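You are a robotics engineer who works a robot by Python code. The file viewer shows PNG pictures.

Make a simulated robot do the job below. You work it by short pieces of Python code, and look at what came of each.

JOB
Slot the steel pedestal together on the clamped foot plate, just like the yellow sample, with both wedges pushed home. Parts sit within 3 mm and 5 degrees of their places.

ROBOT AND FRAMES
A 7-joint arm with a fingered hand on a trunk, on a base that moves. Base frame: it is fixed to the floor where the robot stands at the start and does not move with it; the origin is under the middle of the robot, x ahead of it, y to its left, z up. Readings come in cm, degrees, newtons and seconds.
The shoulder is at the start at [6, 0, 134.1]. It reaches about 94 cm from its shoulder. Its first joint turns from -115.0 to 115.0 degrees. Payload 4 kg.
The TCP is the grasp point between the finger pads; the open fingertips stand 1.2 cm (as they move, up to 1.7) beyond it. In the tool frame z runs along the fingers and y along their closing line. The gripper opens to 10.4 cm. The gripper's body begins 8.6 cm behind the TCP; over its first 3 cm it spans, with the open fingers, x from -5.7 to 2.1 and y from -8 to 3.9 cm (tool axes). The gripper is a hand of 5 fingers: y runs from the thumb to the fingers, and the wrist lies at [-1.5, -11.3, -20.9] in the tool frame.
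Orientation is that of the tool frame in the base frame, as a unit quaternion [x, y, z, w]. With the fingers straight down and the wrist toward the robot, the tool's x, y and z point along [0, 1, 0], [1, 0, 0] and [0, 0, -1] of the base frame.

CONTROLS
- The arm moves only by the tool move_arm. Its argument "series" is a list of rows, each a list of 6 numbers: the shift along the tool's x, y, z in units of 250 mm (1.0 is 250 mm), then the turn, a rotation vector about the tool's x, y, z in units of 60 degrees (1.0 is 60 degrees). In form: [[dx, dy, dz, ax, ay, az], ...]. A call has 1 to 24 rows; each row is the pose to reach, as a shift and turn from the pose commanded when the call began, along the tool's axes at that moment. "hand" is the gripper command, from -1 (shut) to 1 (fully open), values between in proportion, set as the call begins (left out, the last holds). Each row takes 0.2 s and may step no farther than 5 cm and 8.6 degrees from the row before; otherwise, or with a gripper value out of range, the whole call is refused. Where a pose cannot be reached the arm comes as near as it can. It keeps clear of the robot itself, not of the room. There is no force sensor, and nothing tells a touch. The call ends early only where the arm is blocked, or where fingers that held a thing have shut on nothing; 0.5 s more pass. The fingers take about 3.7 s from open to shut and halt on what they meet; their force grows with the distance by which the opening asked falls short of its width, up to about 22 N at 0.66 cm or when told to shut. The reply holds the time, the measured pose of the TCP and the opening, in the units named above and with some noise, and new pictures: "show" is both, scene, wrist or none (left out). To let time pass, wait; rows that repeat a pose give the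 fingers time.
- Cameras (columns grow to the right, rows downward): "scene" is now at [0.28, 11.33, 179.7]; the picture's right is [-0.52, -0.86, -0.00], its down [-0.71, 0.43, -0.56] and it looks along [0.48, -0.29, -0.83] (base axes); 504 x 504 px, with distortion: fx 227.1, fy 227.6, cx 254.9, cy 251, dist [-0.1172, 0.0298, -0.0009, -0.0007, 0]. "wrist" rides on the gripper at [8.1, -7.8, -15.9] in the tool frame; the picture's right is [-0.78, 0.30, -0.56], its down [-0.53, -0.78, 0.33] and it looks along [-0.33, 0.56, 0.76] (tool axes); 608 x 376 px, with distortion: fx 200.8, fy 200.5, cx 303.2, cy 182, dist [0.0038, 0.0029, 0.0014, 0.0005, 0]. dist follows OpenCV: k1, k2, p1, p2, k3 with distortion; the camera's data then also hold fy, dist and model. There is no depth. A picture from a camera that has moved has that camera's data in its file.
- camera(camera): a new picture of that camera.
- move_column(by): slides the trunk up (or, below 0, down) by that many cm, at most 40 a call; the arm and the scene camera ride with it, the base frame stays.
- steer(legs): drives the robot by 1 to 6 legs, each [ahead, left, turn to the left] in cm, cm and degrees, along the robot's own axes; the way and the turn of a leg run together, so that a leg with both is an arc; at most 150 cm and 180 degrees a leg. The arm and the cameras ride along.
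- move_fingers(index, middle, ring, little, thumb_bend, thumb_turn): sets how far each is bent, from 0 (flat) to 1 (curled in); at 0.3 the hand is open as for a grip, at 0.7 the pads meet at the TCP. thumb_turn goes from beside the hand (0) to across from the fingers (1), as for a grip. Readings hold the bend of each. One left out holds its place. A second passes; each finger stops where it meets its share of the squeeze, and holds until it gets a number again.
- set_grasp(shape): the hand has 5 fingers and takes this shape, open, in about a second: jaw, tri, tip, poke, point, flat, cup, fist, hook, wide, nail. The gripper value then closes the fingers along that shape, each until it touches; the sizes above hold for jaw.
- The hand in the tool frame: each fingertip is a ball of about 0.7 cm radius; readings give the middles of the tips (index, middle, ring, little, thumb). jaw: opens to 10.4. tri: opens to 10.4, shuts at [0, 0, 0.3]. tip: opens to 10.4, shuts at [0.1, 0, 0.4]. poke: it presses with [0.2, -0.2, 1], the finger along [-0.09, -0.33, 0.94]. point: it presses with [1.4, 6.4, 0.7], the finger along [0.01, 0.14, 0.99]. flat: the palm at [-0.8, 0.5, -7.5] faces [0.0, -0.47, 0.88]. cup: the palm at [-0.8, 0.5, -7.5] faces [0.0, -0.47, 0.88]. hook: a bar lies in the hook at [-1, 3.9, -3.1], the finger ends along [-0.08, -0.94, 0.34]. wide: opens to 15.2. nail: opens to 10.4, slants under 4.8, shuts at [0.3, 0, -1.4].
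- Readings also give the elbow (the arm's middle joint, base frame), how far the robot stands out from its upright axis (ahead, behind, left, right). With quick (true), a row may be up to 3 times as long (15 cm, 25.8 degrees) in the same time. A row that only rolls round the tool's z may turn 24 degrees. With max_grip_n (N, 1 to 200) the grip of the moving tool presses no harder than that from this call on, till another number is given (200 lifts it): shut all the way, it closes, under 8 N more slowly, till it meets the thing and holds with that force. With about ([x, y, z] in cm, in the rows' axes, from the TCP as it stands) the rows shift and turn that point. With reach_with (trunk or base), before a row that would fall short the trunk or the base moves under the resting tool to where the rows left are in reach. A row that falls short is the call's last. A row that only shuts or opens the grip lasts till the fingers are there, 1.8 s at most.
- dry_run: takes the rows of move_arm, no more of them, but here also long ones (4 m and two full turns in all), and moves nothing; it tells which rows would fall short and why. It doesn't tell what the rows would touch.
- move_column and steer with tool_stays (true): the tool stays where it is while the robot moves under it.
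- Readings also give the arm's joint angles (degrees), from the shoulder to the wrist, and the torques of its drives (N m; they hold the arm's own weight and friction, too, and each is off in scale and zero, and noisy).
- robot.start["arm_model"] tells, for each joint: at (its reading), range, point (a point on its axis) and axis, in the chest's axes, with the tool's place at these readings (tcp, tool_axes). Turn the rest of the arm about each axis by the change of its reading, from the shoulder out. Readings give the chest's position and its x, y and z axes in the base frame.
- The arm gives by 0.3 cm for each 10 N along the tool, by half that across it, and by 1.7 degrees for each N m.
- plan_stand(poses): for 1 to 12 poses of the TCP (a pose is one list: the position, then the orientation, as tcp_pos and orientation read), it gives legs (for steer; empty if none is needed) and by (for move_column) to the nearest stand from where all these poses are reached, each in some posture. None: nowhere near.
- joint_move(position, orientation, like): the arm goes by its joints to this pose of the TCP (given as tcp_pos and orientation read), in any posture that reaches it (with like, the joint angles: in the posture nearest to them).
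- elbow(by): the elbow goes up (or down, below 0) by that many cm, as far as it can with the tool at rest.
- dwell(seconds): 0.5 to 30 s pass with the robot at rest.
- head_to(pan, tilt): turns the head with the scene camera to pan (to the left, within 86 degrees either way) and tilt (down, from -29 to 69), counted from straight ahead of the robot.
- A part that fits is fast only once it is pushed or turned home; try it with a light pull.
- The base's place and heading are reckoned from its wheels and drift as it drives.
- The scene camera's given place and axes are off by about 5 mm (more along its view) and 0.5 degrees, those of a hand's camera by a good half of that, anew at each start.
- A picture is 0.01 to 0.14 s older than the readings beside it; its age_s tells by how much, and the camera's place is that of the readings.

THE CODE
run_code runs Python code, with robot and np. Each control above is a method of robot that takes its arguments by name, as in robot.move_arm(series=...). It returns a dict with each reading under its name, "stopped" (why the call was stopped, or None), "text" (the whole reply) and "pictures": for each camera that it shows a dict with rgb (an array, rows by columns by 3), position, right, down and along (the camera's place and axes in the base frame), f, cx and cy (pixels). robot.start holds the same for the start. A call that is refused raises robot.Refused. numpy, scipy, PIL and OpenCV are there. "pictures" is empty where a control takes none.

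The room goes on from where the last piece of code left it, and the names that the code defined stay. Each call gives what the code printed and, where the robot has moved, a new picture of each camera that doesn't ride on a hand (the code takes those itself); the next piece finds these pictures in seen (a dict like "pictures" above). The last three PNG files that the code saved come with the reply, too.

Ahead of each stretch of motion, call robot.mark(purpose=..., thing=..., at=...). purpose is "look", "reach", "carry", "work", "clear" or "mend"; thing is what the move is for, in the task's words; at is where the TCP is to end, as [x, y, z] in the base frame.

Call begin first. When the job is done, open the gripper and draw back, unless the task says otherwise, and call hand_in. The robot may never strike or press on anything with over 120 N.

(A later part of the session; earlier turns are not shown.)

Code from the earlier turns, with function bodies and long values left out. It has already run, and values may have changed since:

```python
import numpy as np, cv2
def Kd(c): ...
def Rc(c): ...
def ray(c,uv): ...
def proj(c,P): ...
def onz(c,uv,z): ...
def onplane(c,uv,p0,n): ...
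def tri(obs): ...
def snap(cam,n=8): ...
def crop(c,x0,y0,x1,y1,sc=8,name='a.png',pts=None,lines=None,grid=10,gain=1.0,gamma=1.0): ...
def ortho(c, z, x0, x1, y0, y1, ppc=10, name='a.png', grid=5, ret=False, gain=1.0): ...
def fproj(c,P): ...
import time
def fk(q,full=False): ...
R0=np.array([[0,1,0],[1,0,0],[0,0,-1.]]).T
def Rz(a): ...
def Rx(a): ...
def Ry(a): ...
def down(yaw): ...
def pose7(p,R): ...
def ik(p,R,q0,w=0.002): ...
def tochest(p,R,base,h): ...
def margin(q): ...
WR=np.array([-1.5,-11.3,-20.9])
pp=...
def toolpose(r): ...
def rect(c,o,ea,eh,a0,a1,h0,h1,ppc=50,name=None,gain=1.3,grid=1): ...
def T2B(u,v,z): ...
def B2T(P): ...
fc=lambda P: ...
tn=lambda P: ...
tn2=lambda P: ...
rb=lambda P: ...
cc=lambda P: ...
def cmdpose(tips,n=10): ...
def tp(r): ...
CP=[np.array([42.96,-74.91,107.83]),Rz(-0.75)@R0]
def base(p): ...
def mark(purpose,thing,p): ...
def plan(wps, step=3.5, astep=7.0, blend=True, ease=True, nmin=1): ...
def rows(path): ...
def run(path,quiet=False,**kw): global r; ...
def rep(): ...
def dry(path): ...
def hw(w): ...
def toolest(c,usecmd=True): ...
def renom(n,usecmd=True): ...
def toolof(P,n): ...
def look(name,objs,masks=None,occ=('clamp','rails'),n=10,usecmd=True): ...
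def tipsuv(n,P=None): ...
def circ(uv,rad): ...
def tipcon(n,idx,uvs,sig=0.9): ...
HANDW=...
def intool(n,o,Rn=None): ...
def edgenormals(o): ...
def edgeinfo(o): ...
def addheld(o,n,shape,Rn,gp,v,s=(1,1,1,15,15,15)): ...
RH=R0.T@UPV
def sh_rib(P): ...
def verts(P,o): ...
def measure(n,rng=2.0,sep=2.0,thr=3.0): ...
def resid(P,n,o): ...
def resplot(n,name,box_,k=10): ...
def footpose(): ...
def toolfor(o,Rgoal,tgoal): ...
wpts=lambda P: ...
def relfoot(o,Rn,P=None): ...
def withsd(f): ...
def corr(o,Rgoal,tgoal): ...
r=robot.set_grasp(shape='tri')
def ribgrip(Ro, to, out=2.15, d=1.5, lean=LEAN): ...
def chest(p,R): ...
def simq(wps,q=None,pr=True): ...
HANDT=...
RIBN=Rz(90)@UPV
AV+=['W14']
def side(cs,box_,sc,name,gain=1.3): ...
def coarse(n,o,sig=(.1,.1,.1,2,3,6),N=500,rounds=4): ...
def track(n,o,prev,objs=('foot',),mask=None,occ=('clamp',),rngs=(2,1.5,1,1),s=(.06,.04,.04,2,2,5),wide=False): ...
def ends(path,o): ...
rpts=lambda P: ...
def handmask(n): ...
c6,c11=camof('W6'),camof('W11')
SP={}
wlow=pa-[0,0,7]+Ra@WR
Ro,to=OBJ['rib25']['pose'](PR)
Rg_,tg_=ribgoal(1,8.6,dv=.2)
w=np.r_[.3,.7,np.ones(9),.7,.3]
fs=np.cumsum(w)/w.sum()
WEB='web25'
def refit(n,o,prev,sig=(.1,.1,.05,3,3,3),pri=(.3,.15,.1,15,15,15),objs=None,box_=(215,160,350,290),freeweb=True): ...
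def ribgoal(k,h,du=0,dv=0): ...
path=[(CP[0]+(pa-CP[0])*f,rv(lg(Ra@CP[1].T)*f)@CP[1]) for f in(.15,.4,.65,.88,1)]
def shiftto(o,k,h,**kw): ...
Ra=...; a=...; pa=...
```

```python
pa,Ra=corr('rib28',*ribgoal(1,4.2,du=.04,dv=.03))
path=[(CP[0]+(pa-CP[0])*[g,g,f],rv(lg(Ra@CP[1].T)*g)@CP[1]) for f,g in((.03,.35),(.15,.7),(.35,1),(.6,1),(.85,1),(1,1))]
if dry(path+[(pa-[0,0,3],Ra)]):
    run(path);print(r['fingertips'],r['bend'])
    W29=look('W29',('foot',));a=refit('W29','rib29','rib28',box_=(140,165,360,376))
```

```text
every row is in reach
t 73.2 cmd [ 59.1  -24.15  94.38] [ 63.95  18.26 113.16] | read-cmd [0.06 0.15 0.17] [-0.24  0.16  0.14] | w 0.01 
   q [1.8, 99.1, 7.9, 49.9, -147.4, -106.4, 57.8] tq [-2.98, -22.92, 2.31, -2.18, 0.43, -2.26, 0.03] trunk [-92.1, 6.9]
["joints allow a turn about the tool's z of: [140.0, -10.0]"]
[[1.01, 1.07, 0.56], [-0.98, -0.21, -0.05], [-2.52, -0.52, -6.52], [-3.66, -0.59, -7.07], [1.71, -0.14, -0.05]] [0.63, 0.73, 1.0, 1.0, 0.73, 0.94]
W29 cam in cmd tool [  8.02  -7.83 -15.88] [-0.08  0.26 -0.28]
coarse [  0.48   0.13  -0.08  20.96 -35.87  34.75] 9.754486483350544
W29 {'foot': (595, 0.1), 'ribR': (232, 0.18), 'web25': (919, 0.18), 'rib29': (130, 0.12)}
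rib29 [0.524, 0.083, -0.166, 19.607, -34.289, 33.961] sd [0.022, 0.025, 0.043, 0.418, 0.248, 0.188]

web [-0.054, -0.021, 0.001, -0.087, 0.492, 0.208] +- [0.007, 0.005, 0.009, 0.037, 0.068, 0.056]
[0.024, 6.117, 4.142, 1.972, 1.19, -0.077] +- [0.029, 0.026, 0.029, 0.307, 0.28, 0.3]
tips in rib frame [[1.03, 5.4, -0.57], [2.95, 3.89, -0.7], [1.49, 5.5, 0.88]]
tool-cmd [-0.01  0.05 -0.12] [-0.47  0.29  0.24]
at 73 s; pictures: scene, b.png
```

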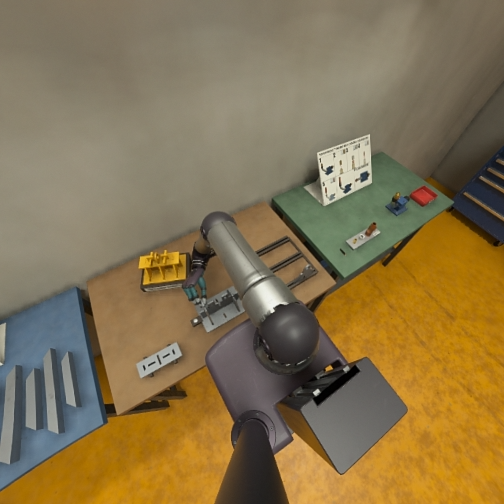

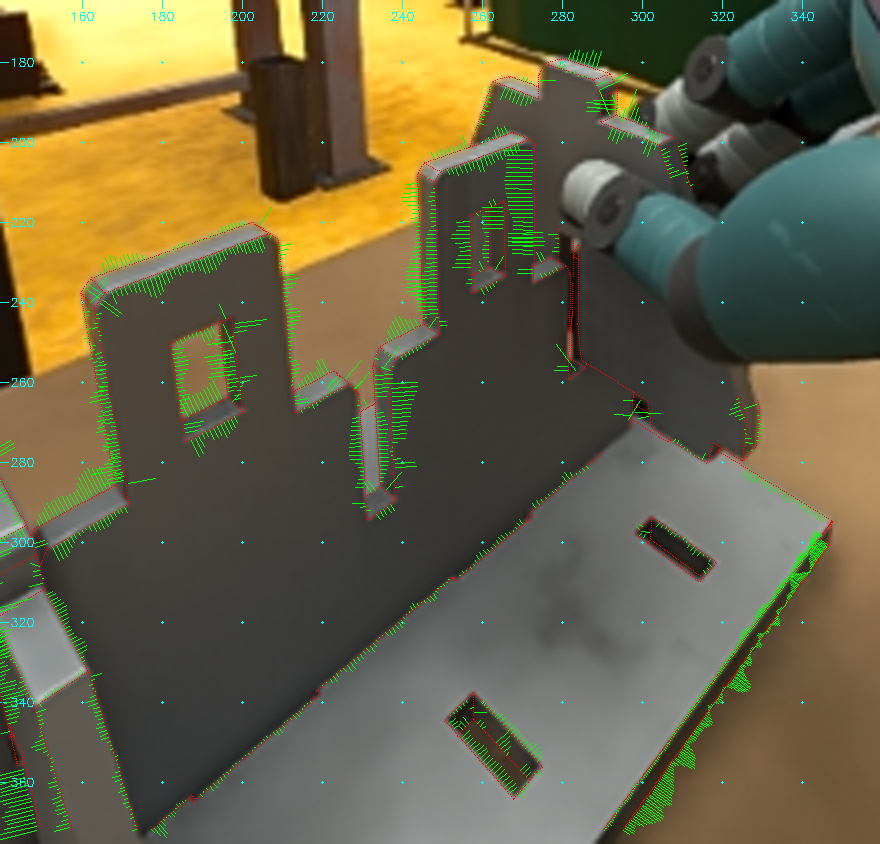

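```python
Rg_,tg_=ribgoal(1,4.0)
pa,Ra=corr('rib29',rv([.6,.5,0])@Rg_,tg_+[0,.035,0]);print('wrist',pa+Ra@WR)
run([(pa-[0,0,d],Ra) for d in(0,.25,.55,.9,1.3,1.6)]);print(r['fingertips'],r['bend'])
W30=look('W30',('foot',));a=refit('W30','rib30','rib29',box_=(140,165,360,376),pri=(.1,.1,.05,15,15,15))
```

```text
wrist [ 79.5  -35.15  99.23]
t 74.8 cmd [ 58.99 -24.14  92.67] [ 62.39  19.27 113.06] | read-cmd [-0.14  0.17 -0.05] [-0.13 -0.    0.09] | w 0.01 
   q [1.8, 100.8, 8.3, 48.4, -148.4, -104.8, 58.1] tq [-3.17, -24.07, 2.05, -1.95, 0.31, -2.01, -0.07] trunk [-92.1, 6.9]
["joints allow a turn about the tool's z of: [140.0, -10.0]"]
[[1.01, 1.07, 0.56], [-0.98, -0.21, -0.05], [-2.52, -0.52, -6.52], [-3.66, -0.59, -7.07], [1.71, -0.14, -0.05]] [0.62, 0.73, 1.0, 1.0, 0.73, 0.94]
W30 cam in cmd tool [  8.15  -7.68 -15.75] [-0.01  0.14  0.02]
coarse [  0.53   0.09  -0.2   18.9  -35.28  34.62] 9.235425542702577
W30 {'foot': (663, 0.08), 'ribR': (269, 0.27), 'web25': (962, 0.19), 'rib30': (114, 0.14)}
rib30 [0.545, 0.08, -0.19, 19.636, -33.8, 33.231] sd [0.023, 0.024, 0.041, 0.433, 0.414, 0.429]

web [-0.047, -0.03, 0.002, -0.13, 0.468, 0.231] +- [0.007, 0.004, 0.008, 0.034, 0.071, 0.057]
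[-0.132, 6.036, 2.501, 1.144, 0.786, 0.614] +- [0.03, 0.039, 0.033, 0.278, 0.365, 0.562]
tips in rib frame [[1.03, 5.37, -0.61], [2.96, 3.87, -0.71], [1.46, 5.47, 0.85]]
tool-cmd [-0.08  0.06 -0.06] [-0.21  0.21  0.1 ]
at 75 s; pictures: scene, b.png
```

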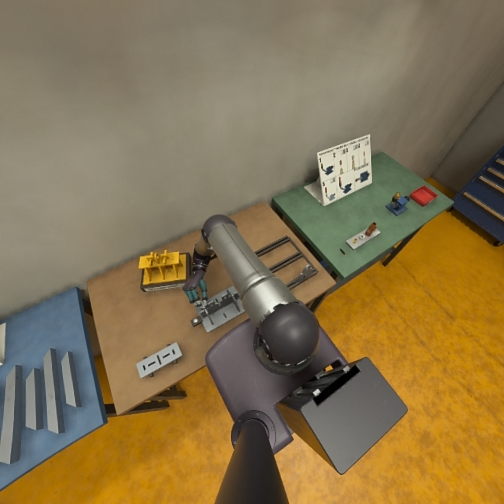

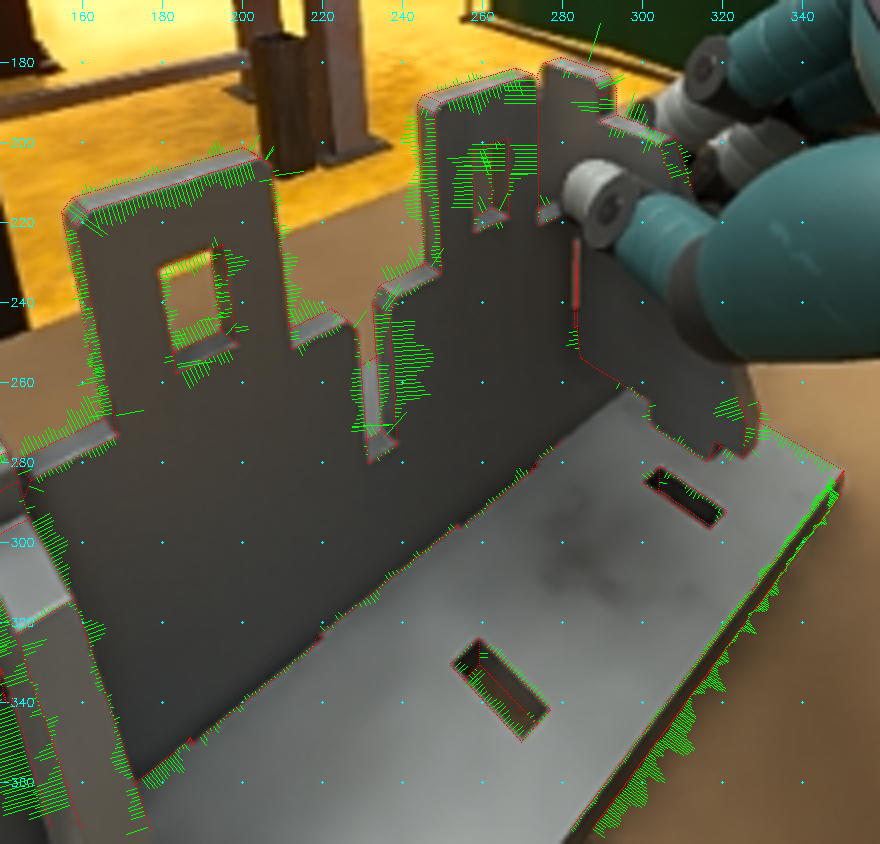

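```python
Rg_,tg_=ribgoal(1,2.3)
pa,Ra=corr('rib30',rv([.4,.4,.3])@Rg_,tg_+[0,.02,0])
run([(pa-[0,0,d],Ra) for d in(0,.3,.6,.9,1.15,1.3)]);print(r['fingertips'],r['bend'])
W31=look('W31',('foot',));a=refit('W31','rib31','rib30',box_=(230,165,360,300),pri=(.05,.05,.03,15,15,15))
crop(W31,260,215,350,295,11,'a.png',gain=1.5)
```

```text
t 76.3 cmd [ 59.05 -24.14  91.18] [ 61.52  19.59 112.69] | read-cmd [0.13 0.11 0.58] [0.07 0.65 0.46] | w 0.01 
   q [1.3, 103.2, 7.9, 44.5, -147.9, -106.2, 59.4] tq [-3.07, -17.41, 0.53, -2.33, -0.82, 1.63, -0.63] trunk [-92.1, 6.9]
["joints allow a turn about the tool's z of: [140.0, -10.0]"]
[[1.08, 1.3, 0.7], [-1.01, -0.11, -0.07], [-2.52, -0.52, -6.52], [-3.66, -0.59, -7.07], [1.83, 0.0, -0.06]] [0.61, 0.73, 1.0, 1.0, 0.74, 0.94]
W31 cam in cmd tool [  8.14  -7.64 -16.33] [-0.73  0.6  -0.37]
coarse [  0.66   0.14  -0.24  18.32 -31.17  33.77] 9.092514524588204
W31 {'foot': (706, 0.09), 'ribR': (272, 0.26), 'web25': (986, 0.19), 'rib31': (135, 0.16)}
rib31 [0.643, 0.166, -0.19, 18.042, -30.751, 33.757] sd [0.017, 0.016, 0.026, 0.316, 0.338, 0.362]

web [-0.049, -0.035, -0.003, -0.162, 0.118, 0.267] +- [0.007, 0.003, 0.008, 0.031, 0.071, 0.058]
[-0.177, 5.984, 1.81, 0.849, 4.404, 0.26] +- [0.026, 0.028, 0.023, 0.213, 0.303, 0.449]
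tips in rib frame [[0.87, 5.26, -0.75], [3.1, 3.86, -0.79], [1.42, 5.49, 0.83]]
tool-cmd [0.19 0.01 0.48] [-0.18  0.84  0.41]
at 76 s; pictures: scene, b.png, a.png
```

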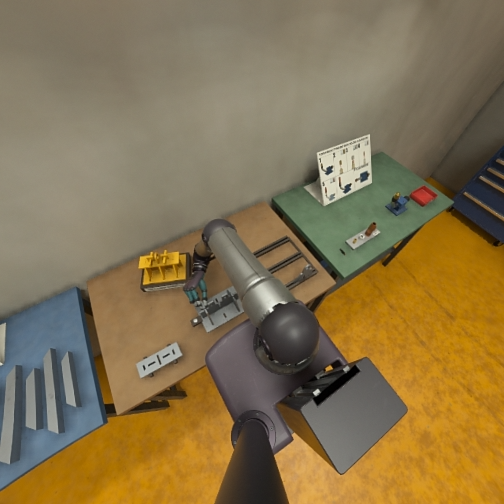

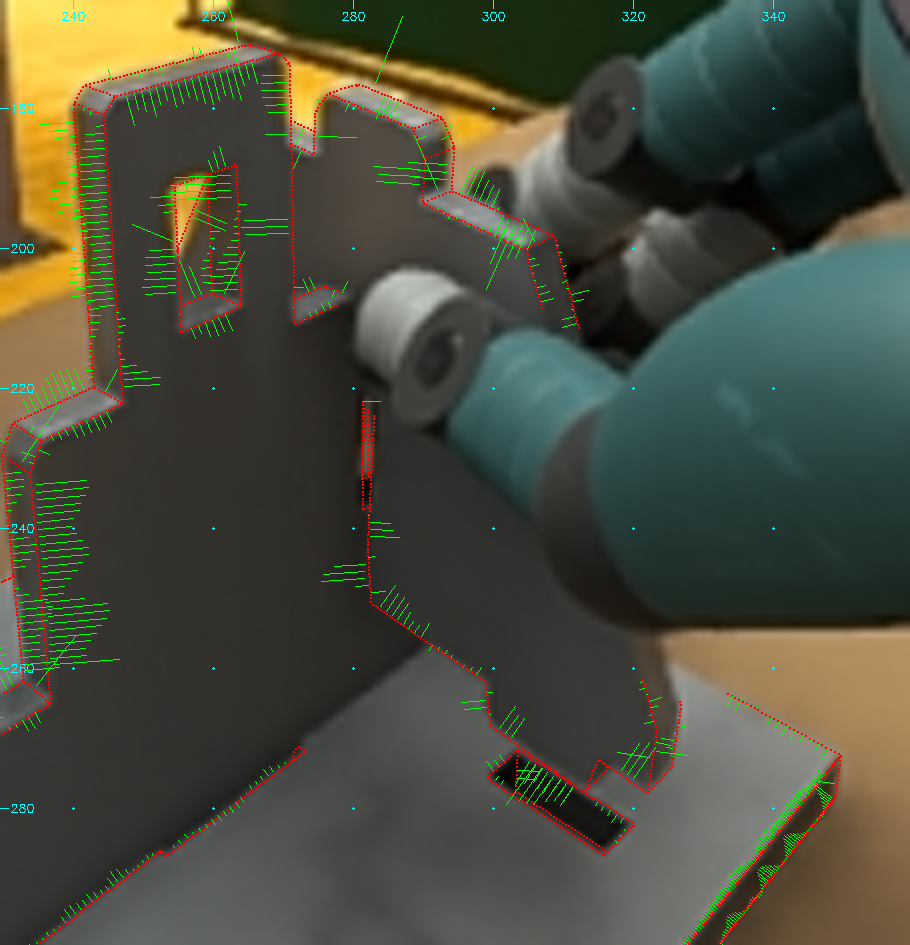

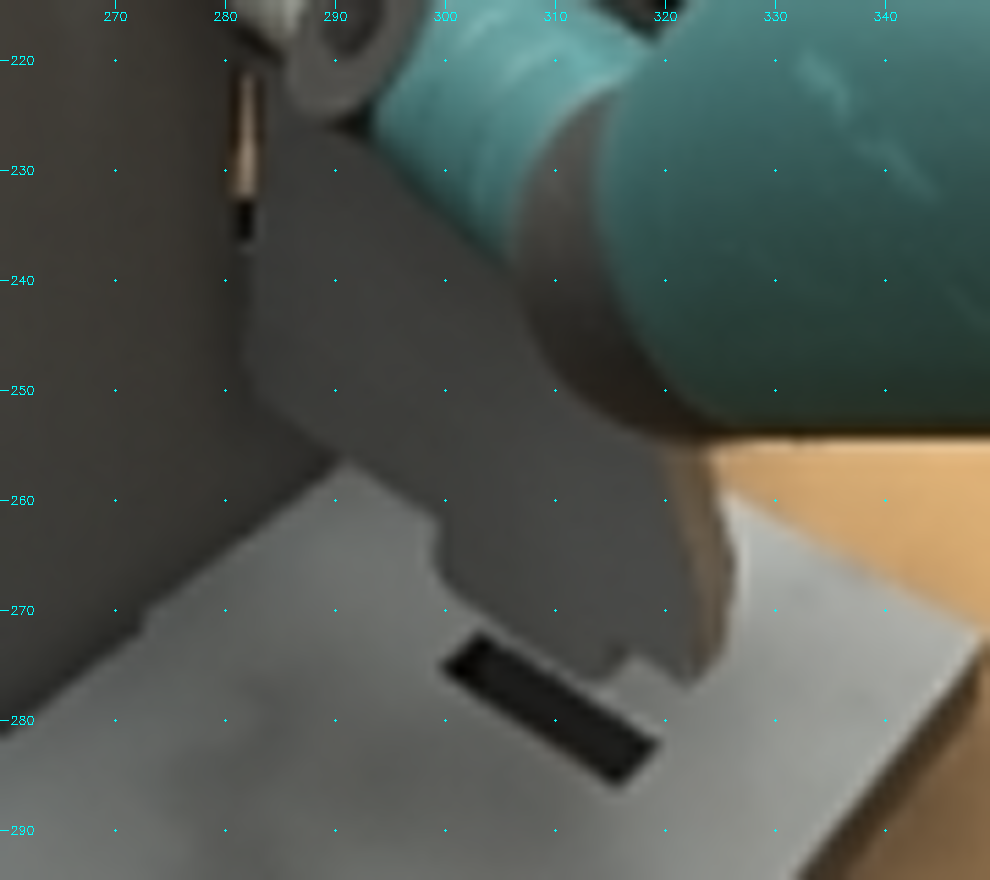

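```python
p=CP[0]+[0,0,.6]
run([(CP[0]+[0,0,.3],CP[1]),(p,CP[1])])
W32=look('W32',('foot',));a=refit('W32','rib32','rib31',box_=(230,165,360,300),pri=(.05,.05,.03,15,15,15))
run([(p,CP[1])]*2,hand=-1,max_grip_n=1);print(r['fingertips'],r['bend'])
W33=look('W33',('foot',))
crop(W33,230,165,360,300,7,'a.png',gain=1.5)
```

```text
t 77.2 cmd [ 59.05 -24.14  91.78] [ 61.52  19.59 112.69] | read-cmd [-0.04  0.1   0.13] [0.02 0.53 0.31] | w 0.01 
   q [1.3, 102.3, 7.7, 46.2, -147.9, -105.2, 58.8] tq [-1.73, -21.96, 1.36, -2.12, -0.28, -0.97, -0.18] trunk [-92.1, 6.9]
["joints allow a turn about the tool's z of: [140.0, -10.0]"]
W32 cam in cmd tool [  8.02  -7.77 -15.84] [-0.44  0.51 -0.3 ]
coarse [  0.62   0.17  -0.22  18.78 -31.61  32.67] 9.640729394148574
W32 {'foot': (700, 0.09), 'ribR': (274, 0.26), 'web25': (629, 0.18), 'rib32': (131, 0.13)}
rib32 [0.628, 0.164, -0.197, 18.96, -31.374, 32.684] sd [0.016, 0.016, 0.026, 0.314, 0.319, 0.331]

web [-0.03, -0.016, -0.161, 0.023, -0.761, 0.879] +- [0.022, 0.004, 0.009, 0.037, 0.173, 0.08]
[-0.228, 5.961, 1.853, 0.717, 3.306, 1.343] +- [0.027, 0.028, 0.022, 0.214, 0.295, 0.413]
tips in rib frame [[0.96, 5.35, -0.71], [3.08, 3.85, -0.76], [1.4, 5.5, 0.82]]
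tool-cmd [ 0.03  0.03 -0.02] [-0.29  0.71  0.35]
t 78.2 cmd [ 59.05 -24.14  91.78] [ 61.52  19.59 112.69] | read-cmd [-0.01  0.11  0.18] [-0.26  0.33  0.21] | w 0.02 
   q [1.4, 102.0, 7.6, 46.6, -147.9, -104.9, 58.8] tq [-2.37, -21.8, 1.03, -1.99, -0.54, -1.01, -0.24] trunk [-92.1, 6.9]
["joints allow a turn about the tool's z of: [140.0, -10.0]"]
[[0.94, 1.12, 0.67], [-0.93, 0.5, 0.31], [-2.54, -0.54, -6.27], [-3.6, -0.56, -6.81], [0.74, -0.99, 0.36]] [0.64, 0.71, 1.0, 1.0, 0.69, 0.98]
W33 cam in cmd tool [  7.99  -7.69 -15.97] [-0.07  0.29 -0.25]
at 78 s; pictures: scene, b.png, a.png
```

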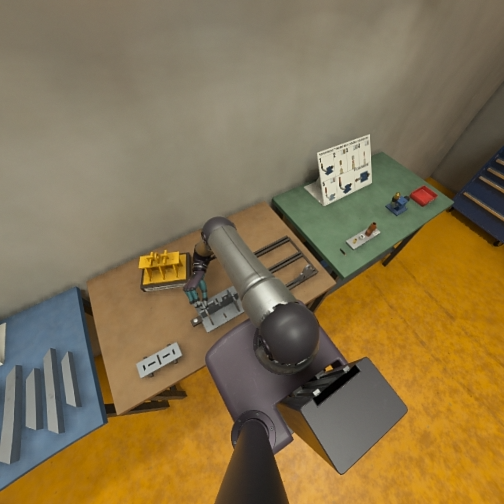

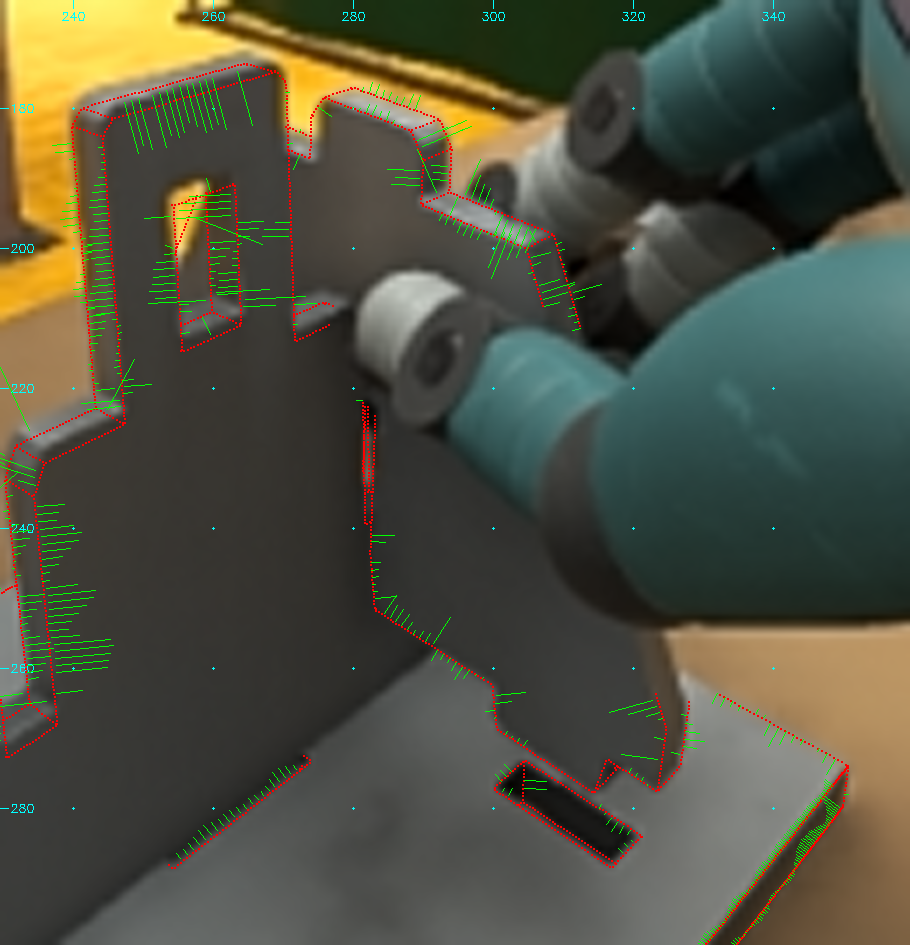

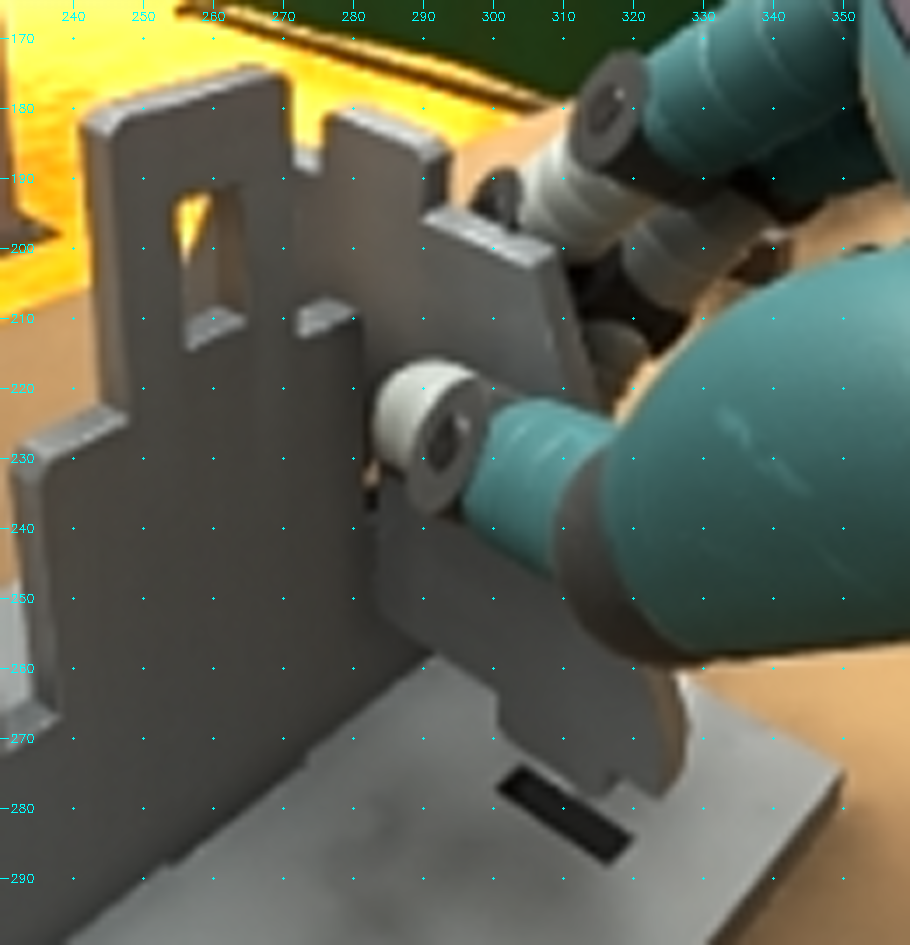

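```python
def setp(o,v):
    for k,a in zip(('x','y','z','rx','ry','rz'),v): PR[o+'.'+k]=float(a)
g=get6(PR,'foot');par6('web25',[g[0]-.04,g[1]-.01,g[2]+.005,0,0,g[5]+.15],[.05,.03,.002,.03,1,.3])
a=refit('W33','rib33','rib32',box_=(230,165,360,300),pri=(.2,.2,.2,15,15,15))
run([(CP[0],CP[1])]*2,hand=hw(1.8),max_grip_n=12);print(r['fingertips'],r['bend'])
W34=look('W34',('foot',))
crop(W34,230,165,360,300,7,'a.png',gain=1.5)
```

```text
coarse [  0.47   0.02  -0.2   17.22 -31.56  32.94] 9.471189030919057
W33 {'foot': (694, 0.08), 'ribR': (290, 0.3), 'web25': (1005, 0.19), 'rib33': (145, 0.13)}
rib33 [0.532, -0.025, -0.248, 17.242, -30.472, 32.123] sd [0.029, 0.033, 0.057, 0.362, 0.292, 0.313]

web [-0.049, -0.026, 0.005, -0.077, 0.12, 0.215] +- [0.006, 0.003, 0.002, 0.024, 0.062, 0.05]
[-0.172, 5.994, 1.831, 1.988, 4.276, 1.143] +- [0.035, 0.037, 0.041, 0.284, 0.29, 0.378]
tips in rib frame [[0.88, 5.21, -0.81], [2.44, 4.07, -1.33], [1.86, 4.23, 0.82]]
tool-cmd [0.03 0.04 0.04] [-0.53  0.38  0.27]
t 79.9 cmd [ 59.05 -24.14  91.78] [ 61.52  19.59 112.69] | read-cmd [-0.09  0.07  0.12] [0.05 0.05 0.15] | w 1.69 
   q [1.4, 102.0, 7.7, 46.8, -148.0, -104.7, 58.3] tq [-3.21, -21.98, 2.02, -2.59, 0.23, -1.3, -0.16] trunk [-92.1, 6.9]
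["joints allow a turn about the tool's z of: [140.0, -10.0]"]
[[0.92, 1.67, 0.55], [-0.9, 1.61, 0.46], [-2.5, -0.73, -5.61], [-3.61, -0.78, -6.37], [0.03, -1.66, 0.31]] [0.62, 0.63, 0.95, 0.97, 0.63, 1.0]
W34 cam in cmd tool [  8.02  -7.75 -15.82] [-0.24  0.17  0.  ]
at 80 s; pictures: scene, b.png, a.png
```

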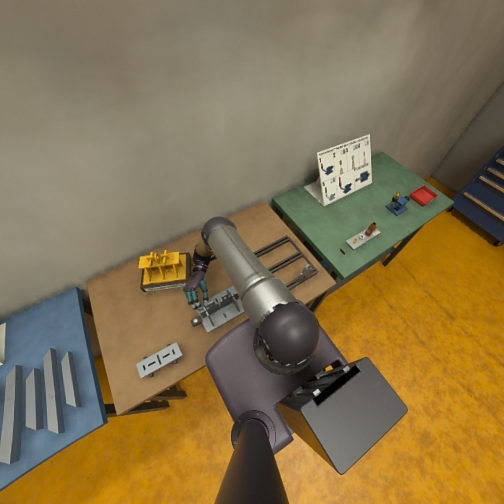

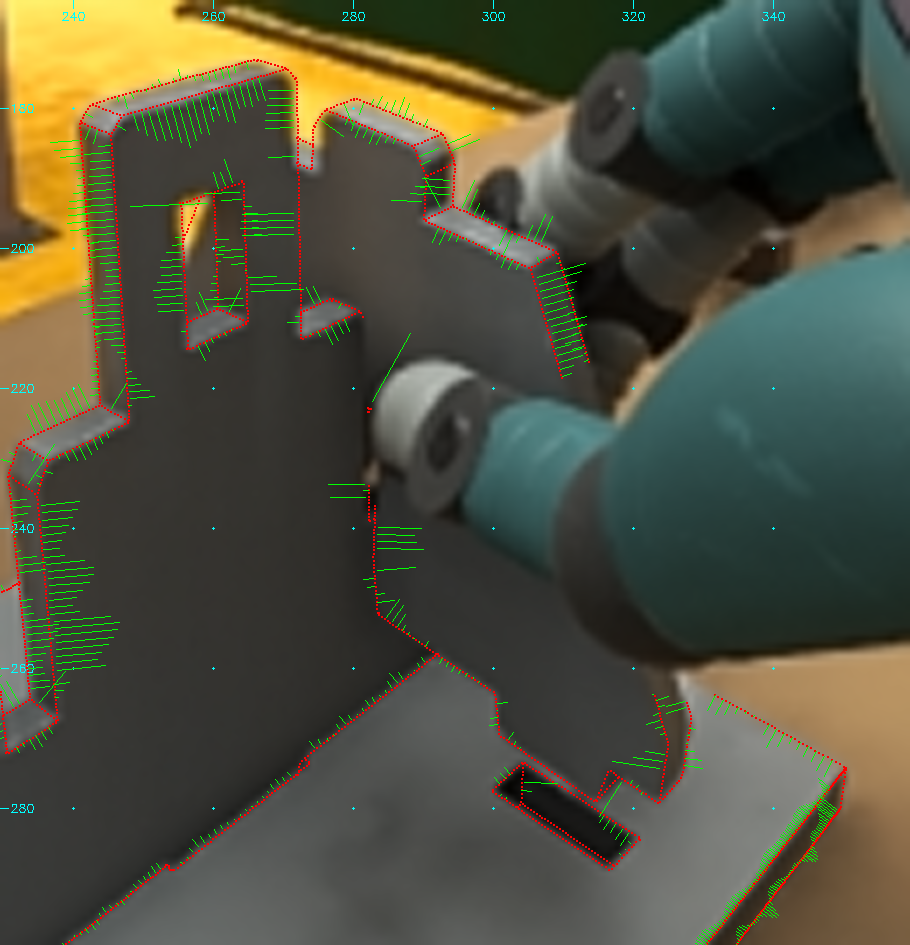

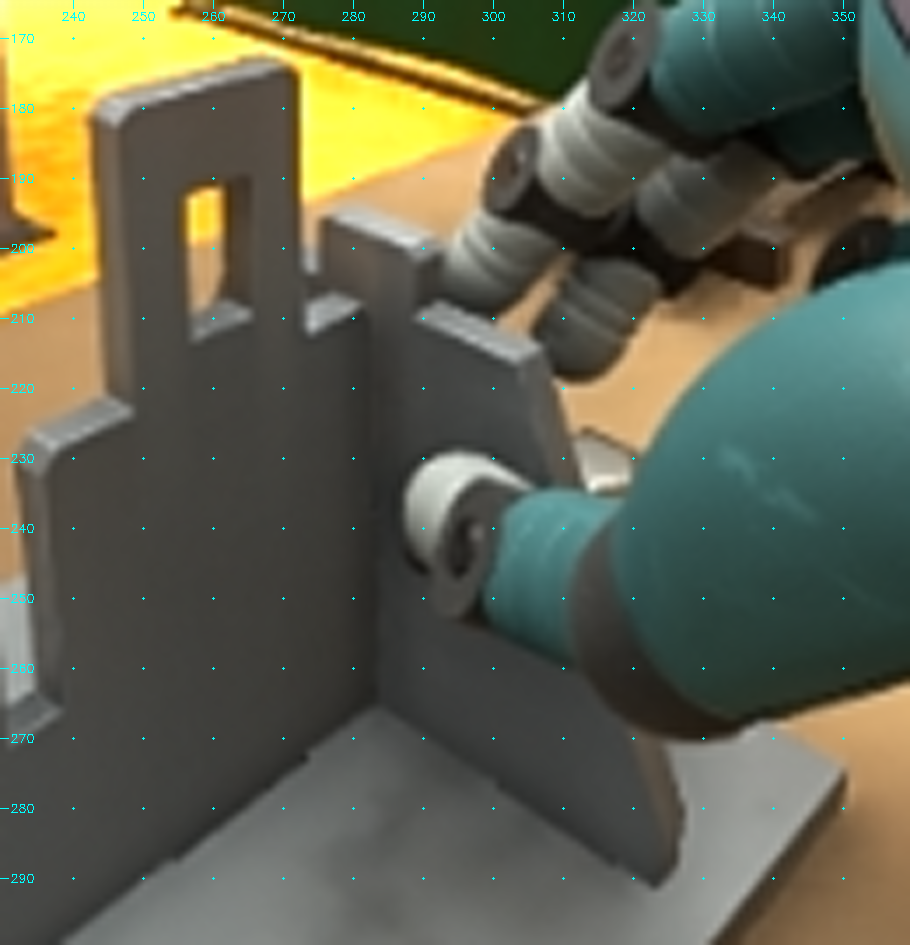

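```python
g=get6(PR,'foot');Rf,tf=footpose();t_=tf+Rf@[0,PR['P'],0.02]
addobj('ribL',sh_rib,RIBN,[*t_,0,0,g[5]],[.1,.1,.3,1,1,1])
VIEW['W34']['masks']=handmask('W34');VIEW['W34']['objs']=['foot','ribR',WEB,'ribL']
fit(['W34'],['W34','ribL',WEB,'ribR'],rngs=(3,2,1.5,1,1))
for o,Rn in(('ribL',RIBN),('ribR',RIBN),(WEB,UPV)): a=withsd(lambda P:relfoot(o,Rn,P))
resplot('W34','b.png',(100,165,360,376))
assert relfoot('ribL',RIBN)[2]<.12
mark('clear','left side rib',CP[0]+[3.5,0,6])
run(plan([(CP[0]+[3.5,0,6],CP[1])],step=2.5),hand=hw(2.4))
Re,te=OBJ['eye0']['pose'](PR)
pe=te+Re@[0,PR['H']+3.33+1.15,0]+[.1,-.05,.4]
path=plan([(np.array([56,-52,104.]),rv(lg(CP[1]@R0.T)*.3)@R0),(pe+[0,0,3.2],down(-.3))],step=3.2,astep=7.5)
print(len(path));simq([path[5],path[10],path[-1]])
if dry(path):
    mark('reach','eye rib in the rack',pe)
    run(path);print(r['fingertips'],r['bend'])
    W35=look('W35',['foot','eye0'],[HANDW],occ=('clamp','rails',WEB,'ribR'))
    fit(['W35'],['W35'],rngs=(3,2,1.5,1));pp('W35')
    show('W35','a.png',(200,150,380,290))
```

```text
W34 {'foot': (693, 0.09), 'ribR': (302, 0.19), 'web25': (1022, 0.18), 'ribL': (147, 0.15)}
[-0.058, 5.953, 0.085, 0.664, 0.653, -0.235] +- [0.037, 0.04, 0.048, 0.31, 0.333, 0.379]
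[0.022, -6.061, 0.018, -0.098, 0.014, 0.16] +- [0.062, 0.007, 0.029, 0.062, 0.28, 0.078]
[-0.032, -0.063, 0.005, -0.033, -0.241, 0.081] +- [0.007, 0.005, 0.002, 0.027, 0.088, 0.053]
t 81.4 cmd [ 62.55 -24.14  97.78] [ 61.52  19.59 112.69] | read-cmd [-0.24 -0.08 -0.03] [ 0.17 -0.03  0.09] | w 2.34 
   q [1.9, 95.4, 8.6, 47.8, -147.2, -108.7, 62.3] tq [-2.84, -23.77, 2.4, -3.2, 0.35, -1.47, -0.15] trunk [-92.1, 6.9]
["joints allow a turn about the tool's z of: [140.0, -10.0]"]
20
[ 59.82 -35.74 100.37] [  19.   73.   -1.   84. -137.  -82.   58.] 0.00
[ 57.2  -46.9  102.86] [  33.   57.  -10.  105. -123.  -63.   52.] 0.00
[ 49.35 -68.81 100.66] [ 57.  54. -16. 115. -83. -46.  23.] 0.01
every row is in reach
t 86.8 cmd [ 49.35 -68.81 100.66] [ 0.  -0.  -0.3] | read-cmd [-0.15  0.18  0.22] [-0.07  0.09  0.28] | w 2.34 
   q [60.0, 52.4, -12.1, 115.6, -84.4, -43.3, 22.5] tq [-3.18, -18.33, -0.3, -1.22, 0.01, -0.73, -0.11] trunk [-92.1, 6.9]
["joints allow a turn about the tool's z of: [110.0, -280.0]"]
[[0.78, 1.94, 0.42], [-0.91, 2.02, 0.38], [-2.5, -0.73, -5.61], [-3.72, -0.74, -6.18], [0.03, -2.04, 0.31]] [0.61, 0.6, 0.95, 0.96, 0.61, 1.0]
W35 cam in cmd tool [  8.23  -7.8  -16.09] [-0.05  0.25  0.26]
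W35 {'foot': (276, 0.06), 'eye0': (116, 0.16)}
W35 [-0.056, -0.013, 0.039, 0.047, -0.059, 0.115] sd [0.026, 0.043, 0.029, 0.069, 0.046, 0.029]
at 87 s; pictures: scene, b.png, a.png
```

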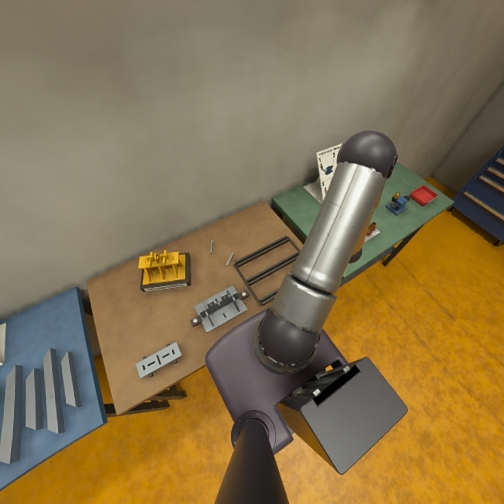

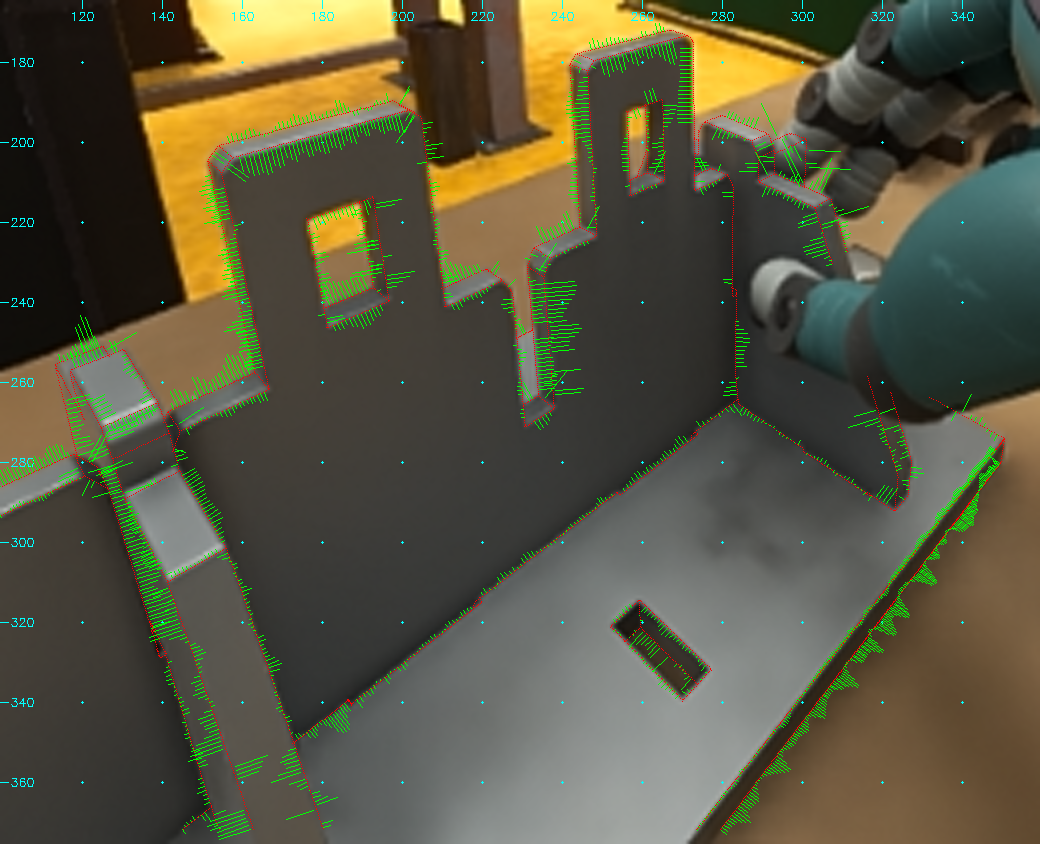

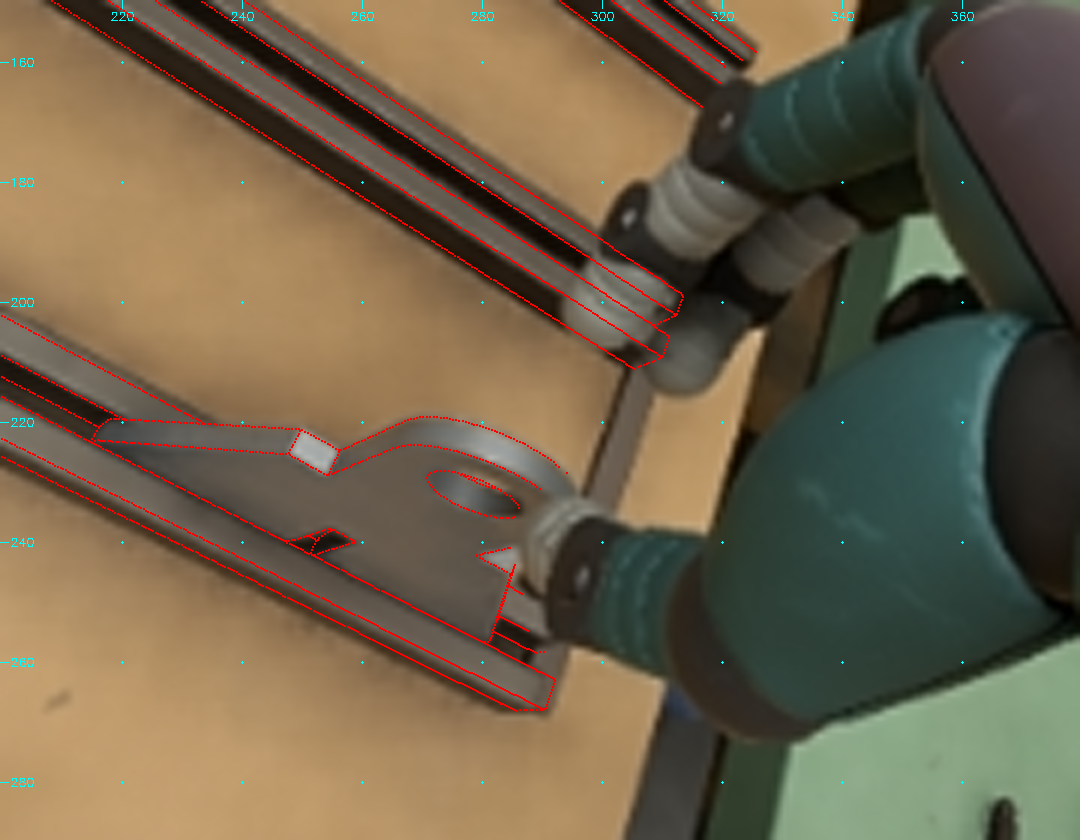

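```python
_samples0=globals().get('_samples0',samples)
def samples(n,step=1.0,objs=None):
    out=_samples0(n,step,objs)
    for o,s in out.items():
        if OBJ[o]['shape'].__name__=='sh_eye':
            A=np.vstack(sh_eye(PR)[0]);y=np.r_[A[:,1],A[:,1]]
            s['d']=np.where((y[s['e'][:,0]]>PR['H']+1)&(y[s['e'][:,1]]>PR['H']+1),5,s['d'])
    return out
AV+=['W35'];t=time.time();fit(AV,rngs=(1.5,1.0),quiet=True);print(time.time()-t)
pp('wrist','foot','eye0','W35');pp('H','er','ec','ehc','ehr','rsd','rsb','T')
t_,R_=intool('W35','eye0');print('TCP in rib frame',(-t_)@R_,lg(R_@RH.T))
print(toolof(PR,'W35')[0]-CP[0])
resplot('W35','a.png',(205,200,310,270));resplot('W1','b.png',(185,160,260,220));resplot('W0','c.png',(350,130,390,160))
```

```text
6.188402414321899
wrist [-0.161, -0.107, -0.051, -0.223, 0.205, -0.121] sd [0.04, 0.045, 0.09, 0.071, 0.077, 0.072]
foot [56.605, -30.324, 85.612, 0.003, 0.0, -0.467] sd [0.055, 0.054, 0.092, 0.019, 0.02, 0.086]
eye0 [49.317, -68.763, 85.562, 0.033, -0.32, -0.282] sd [0.056, 0.065, 0.093, 0.085, 0.092, 0.108]
W35 [-0.052, -0.003, 0.031, 0.034, -0.058, 0.096] sd [0.046, 0.057, 0.043, 0.073, 0.056, 0.042]

H=7.004(0.018) er=1.868(0.014) ec=3.326(0.037) ehc=3.240(0.049) ehr=1.023(0.034) rsd=3.625(0.034) rsb=0.363(0.008) T=0.572(0.005) 
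TCP in rib frame [-0.09 15.26 -0.04] [-0.35  0.    0.27]
[-0.07  0.13  0.17]
at 87 s; pictures: a.png, b.png, c.png
```

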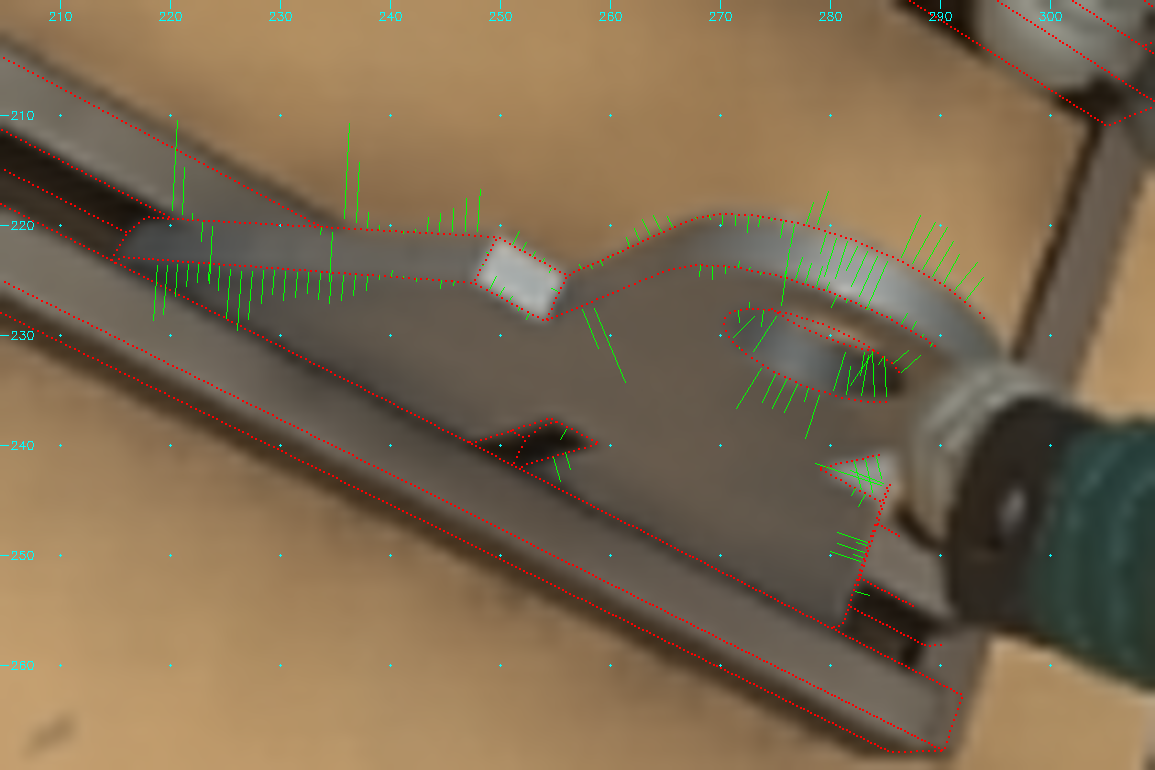

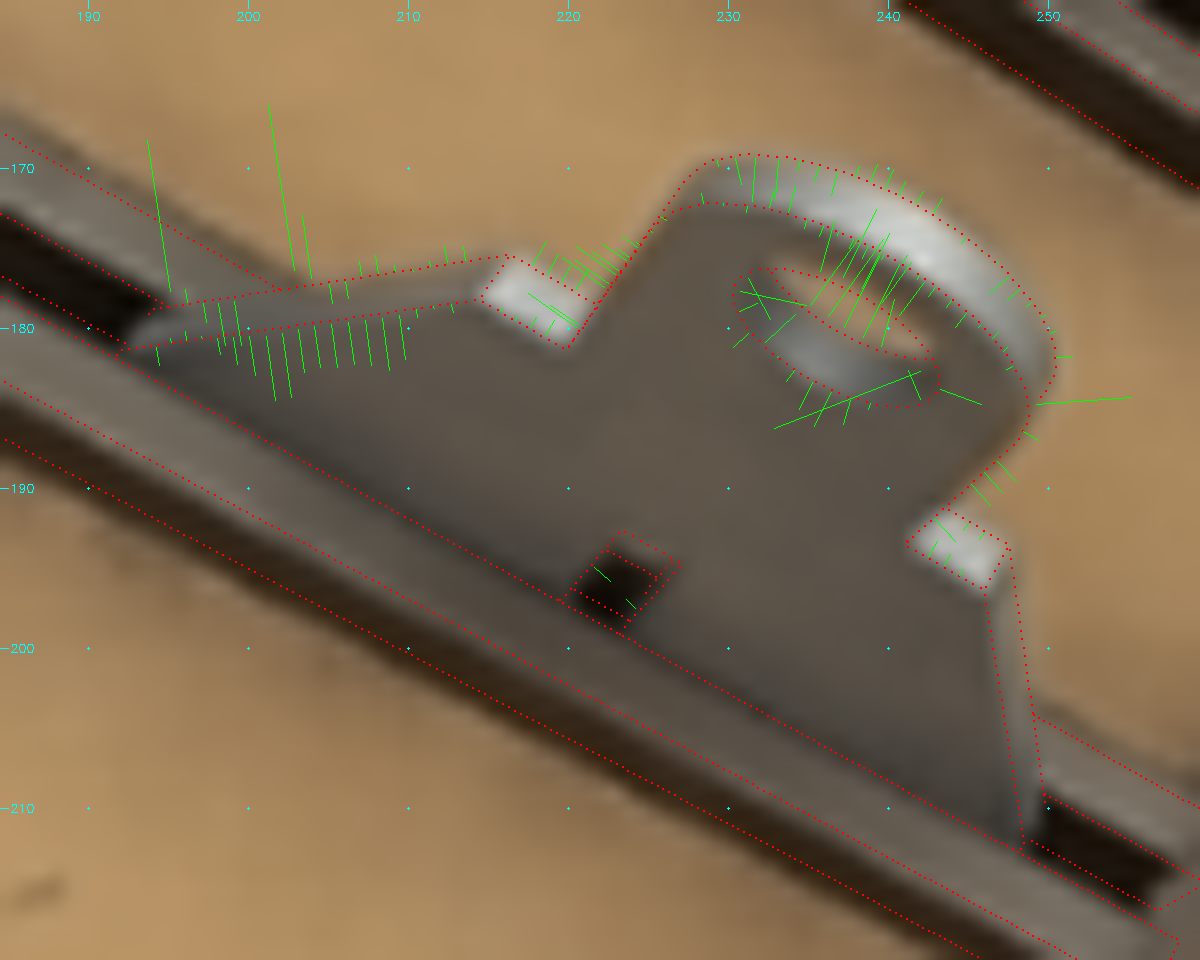

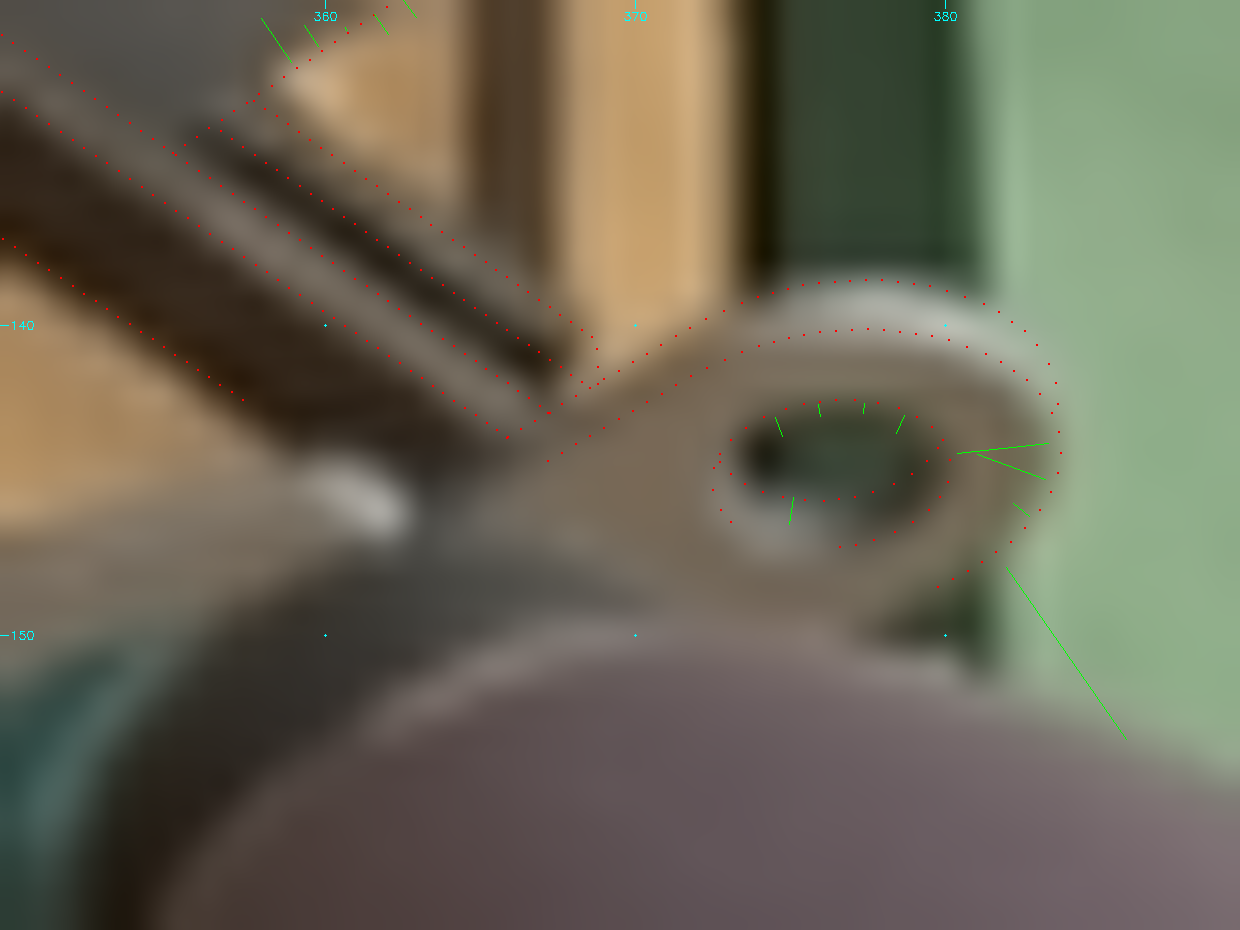

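```python
pe=CP[0]+[-.02,-.12,-3.5]
run(plan([(pe,CP[1])],step=1.5),hand=hw(1.6))
W36=look('W36',['foot','eye0'],[HANDW],occ=('clamp','rails',WEB,'ribR'))
fit(['W36'],['W36'],rngs=(3,2,1.5,1))
t_,R_=intool('W36','eye0');a=(-t_)@R_;print('TCP in rib frame',a)
d=np.array([0,11.75,0])-a;assert np.abs(d).max()<.35
pe=CP[0]+UPV@d
run([(pe,CP[1])]*3,hand=-1,max_grip_n=12);print(r['fingertips'],r['bend'])
W37=look('W37',['foot','eye0'],[HANDT],occ=('clamp','rails',WEB,'ribR'))
fit(['W37'],['W37'],rngs=(3,2,1.5,1))
t_,R_=intool('W37','eye0');print('tips in rib frame',(np.array(r['fingertips'])-t_)@R_)
show('W37','a.png',(205,170,345,280))
```

```text
t 88.6 cmd [ 49.33 -68.93  97.16] [ 0.  -0.  -0.3] | read-cmd [-0.07  0.05  0.03] [-0.07  0.09  0.28] | w 1.58 
   q [60.8, 58.7, -11.1, 112.7, -80.1, -43.5, 17.6] tq [-2.89, -18.55, 0.55, -0.85, -0.04, -0.98, -0.08] trunk [-92.1, 6.9]
["joints allow a turn about the tool's z of: [100.0, -280.0]"]
W36 cam in cmd tool [  8.06  -7.87 -15.96] [-0.16  0.24  0.45]
W36 {'foot': (246, 0.06), 'eye0': (188, 0.16)}
TCP in rib frame [ 0.09 11.65 -0.09]
t 89.9 cmd [ 49.24 -68.84  97.26] [ 0.  -0.  -0.3] | read-cmd [-0.09 -0.    0.02] [-0.07  0.09  0.28] | w 0.15 
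   q [61.0, 58.6, -11.2, 112.9, -80.0, -43.7, 17.4] tq [-2.59, -18.64, 0.03, -0.8, -0.16, -1.01, -0.05] trunk [-92.1, 6.9]
["joints allow a turn about the tool's z of: [100.0, -280.0]"]
[[0.8, 0.63, 0.35], [-0.91, 0.68, 0.32], [-2.55, -0.65, -5.79], [-3.6, -0.85, -6.49], [0.07, -1.01, 0.28]] [0.7, 0.7, 0.97, 0.98, 0.68, 1.0]
W37 cam in cmd tool [  8.03  -7.95 -15.79] [-0.18  0.27  0.24]
W37 {'foot': (246, 0.07), 'eye0': (149, 0.17)}
tips in rib frame [[-0.79 11.41 -0.69]
 [ 0.92 11.45 -0.75]
 [ 2.56 17.57  0.51]
 [ 3.61 18.28  0.69]
 [-0.04 11.5   0.95]]
at 90 s; pictures: scene, a.png
```

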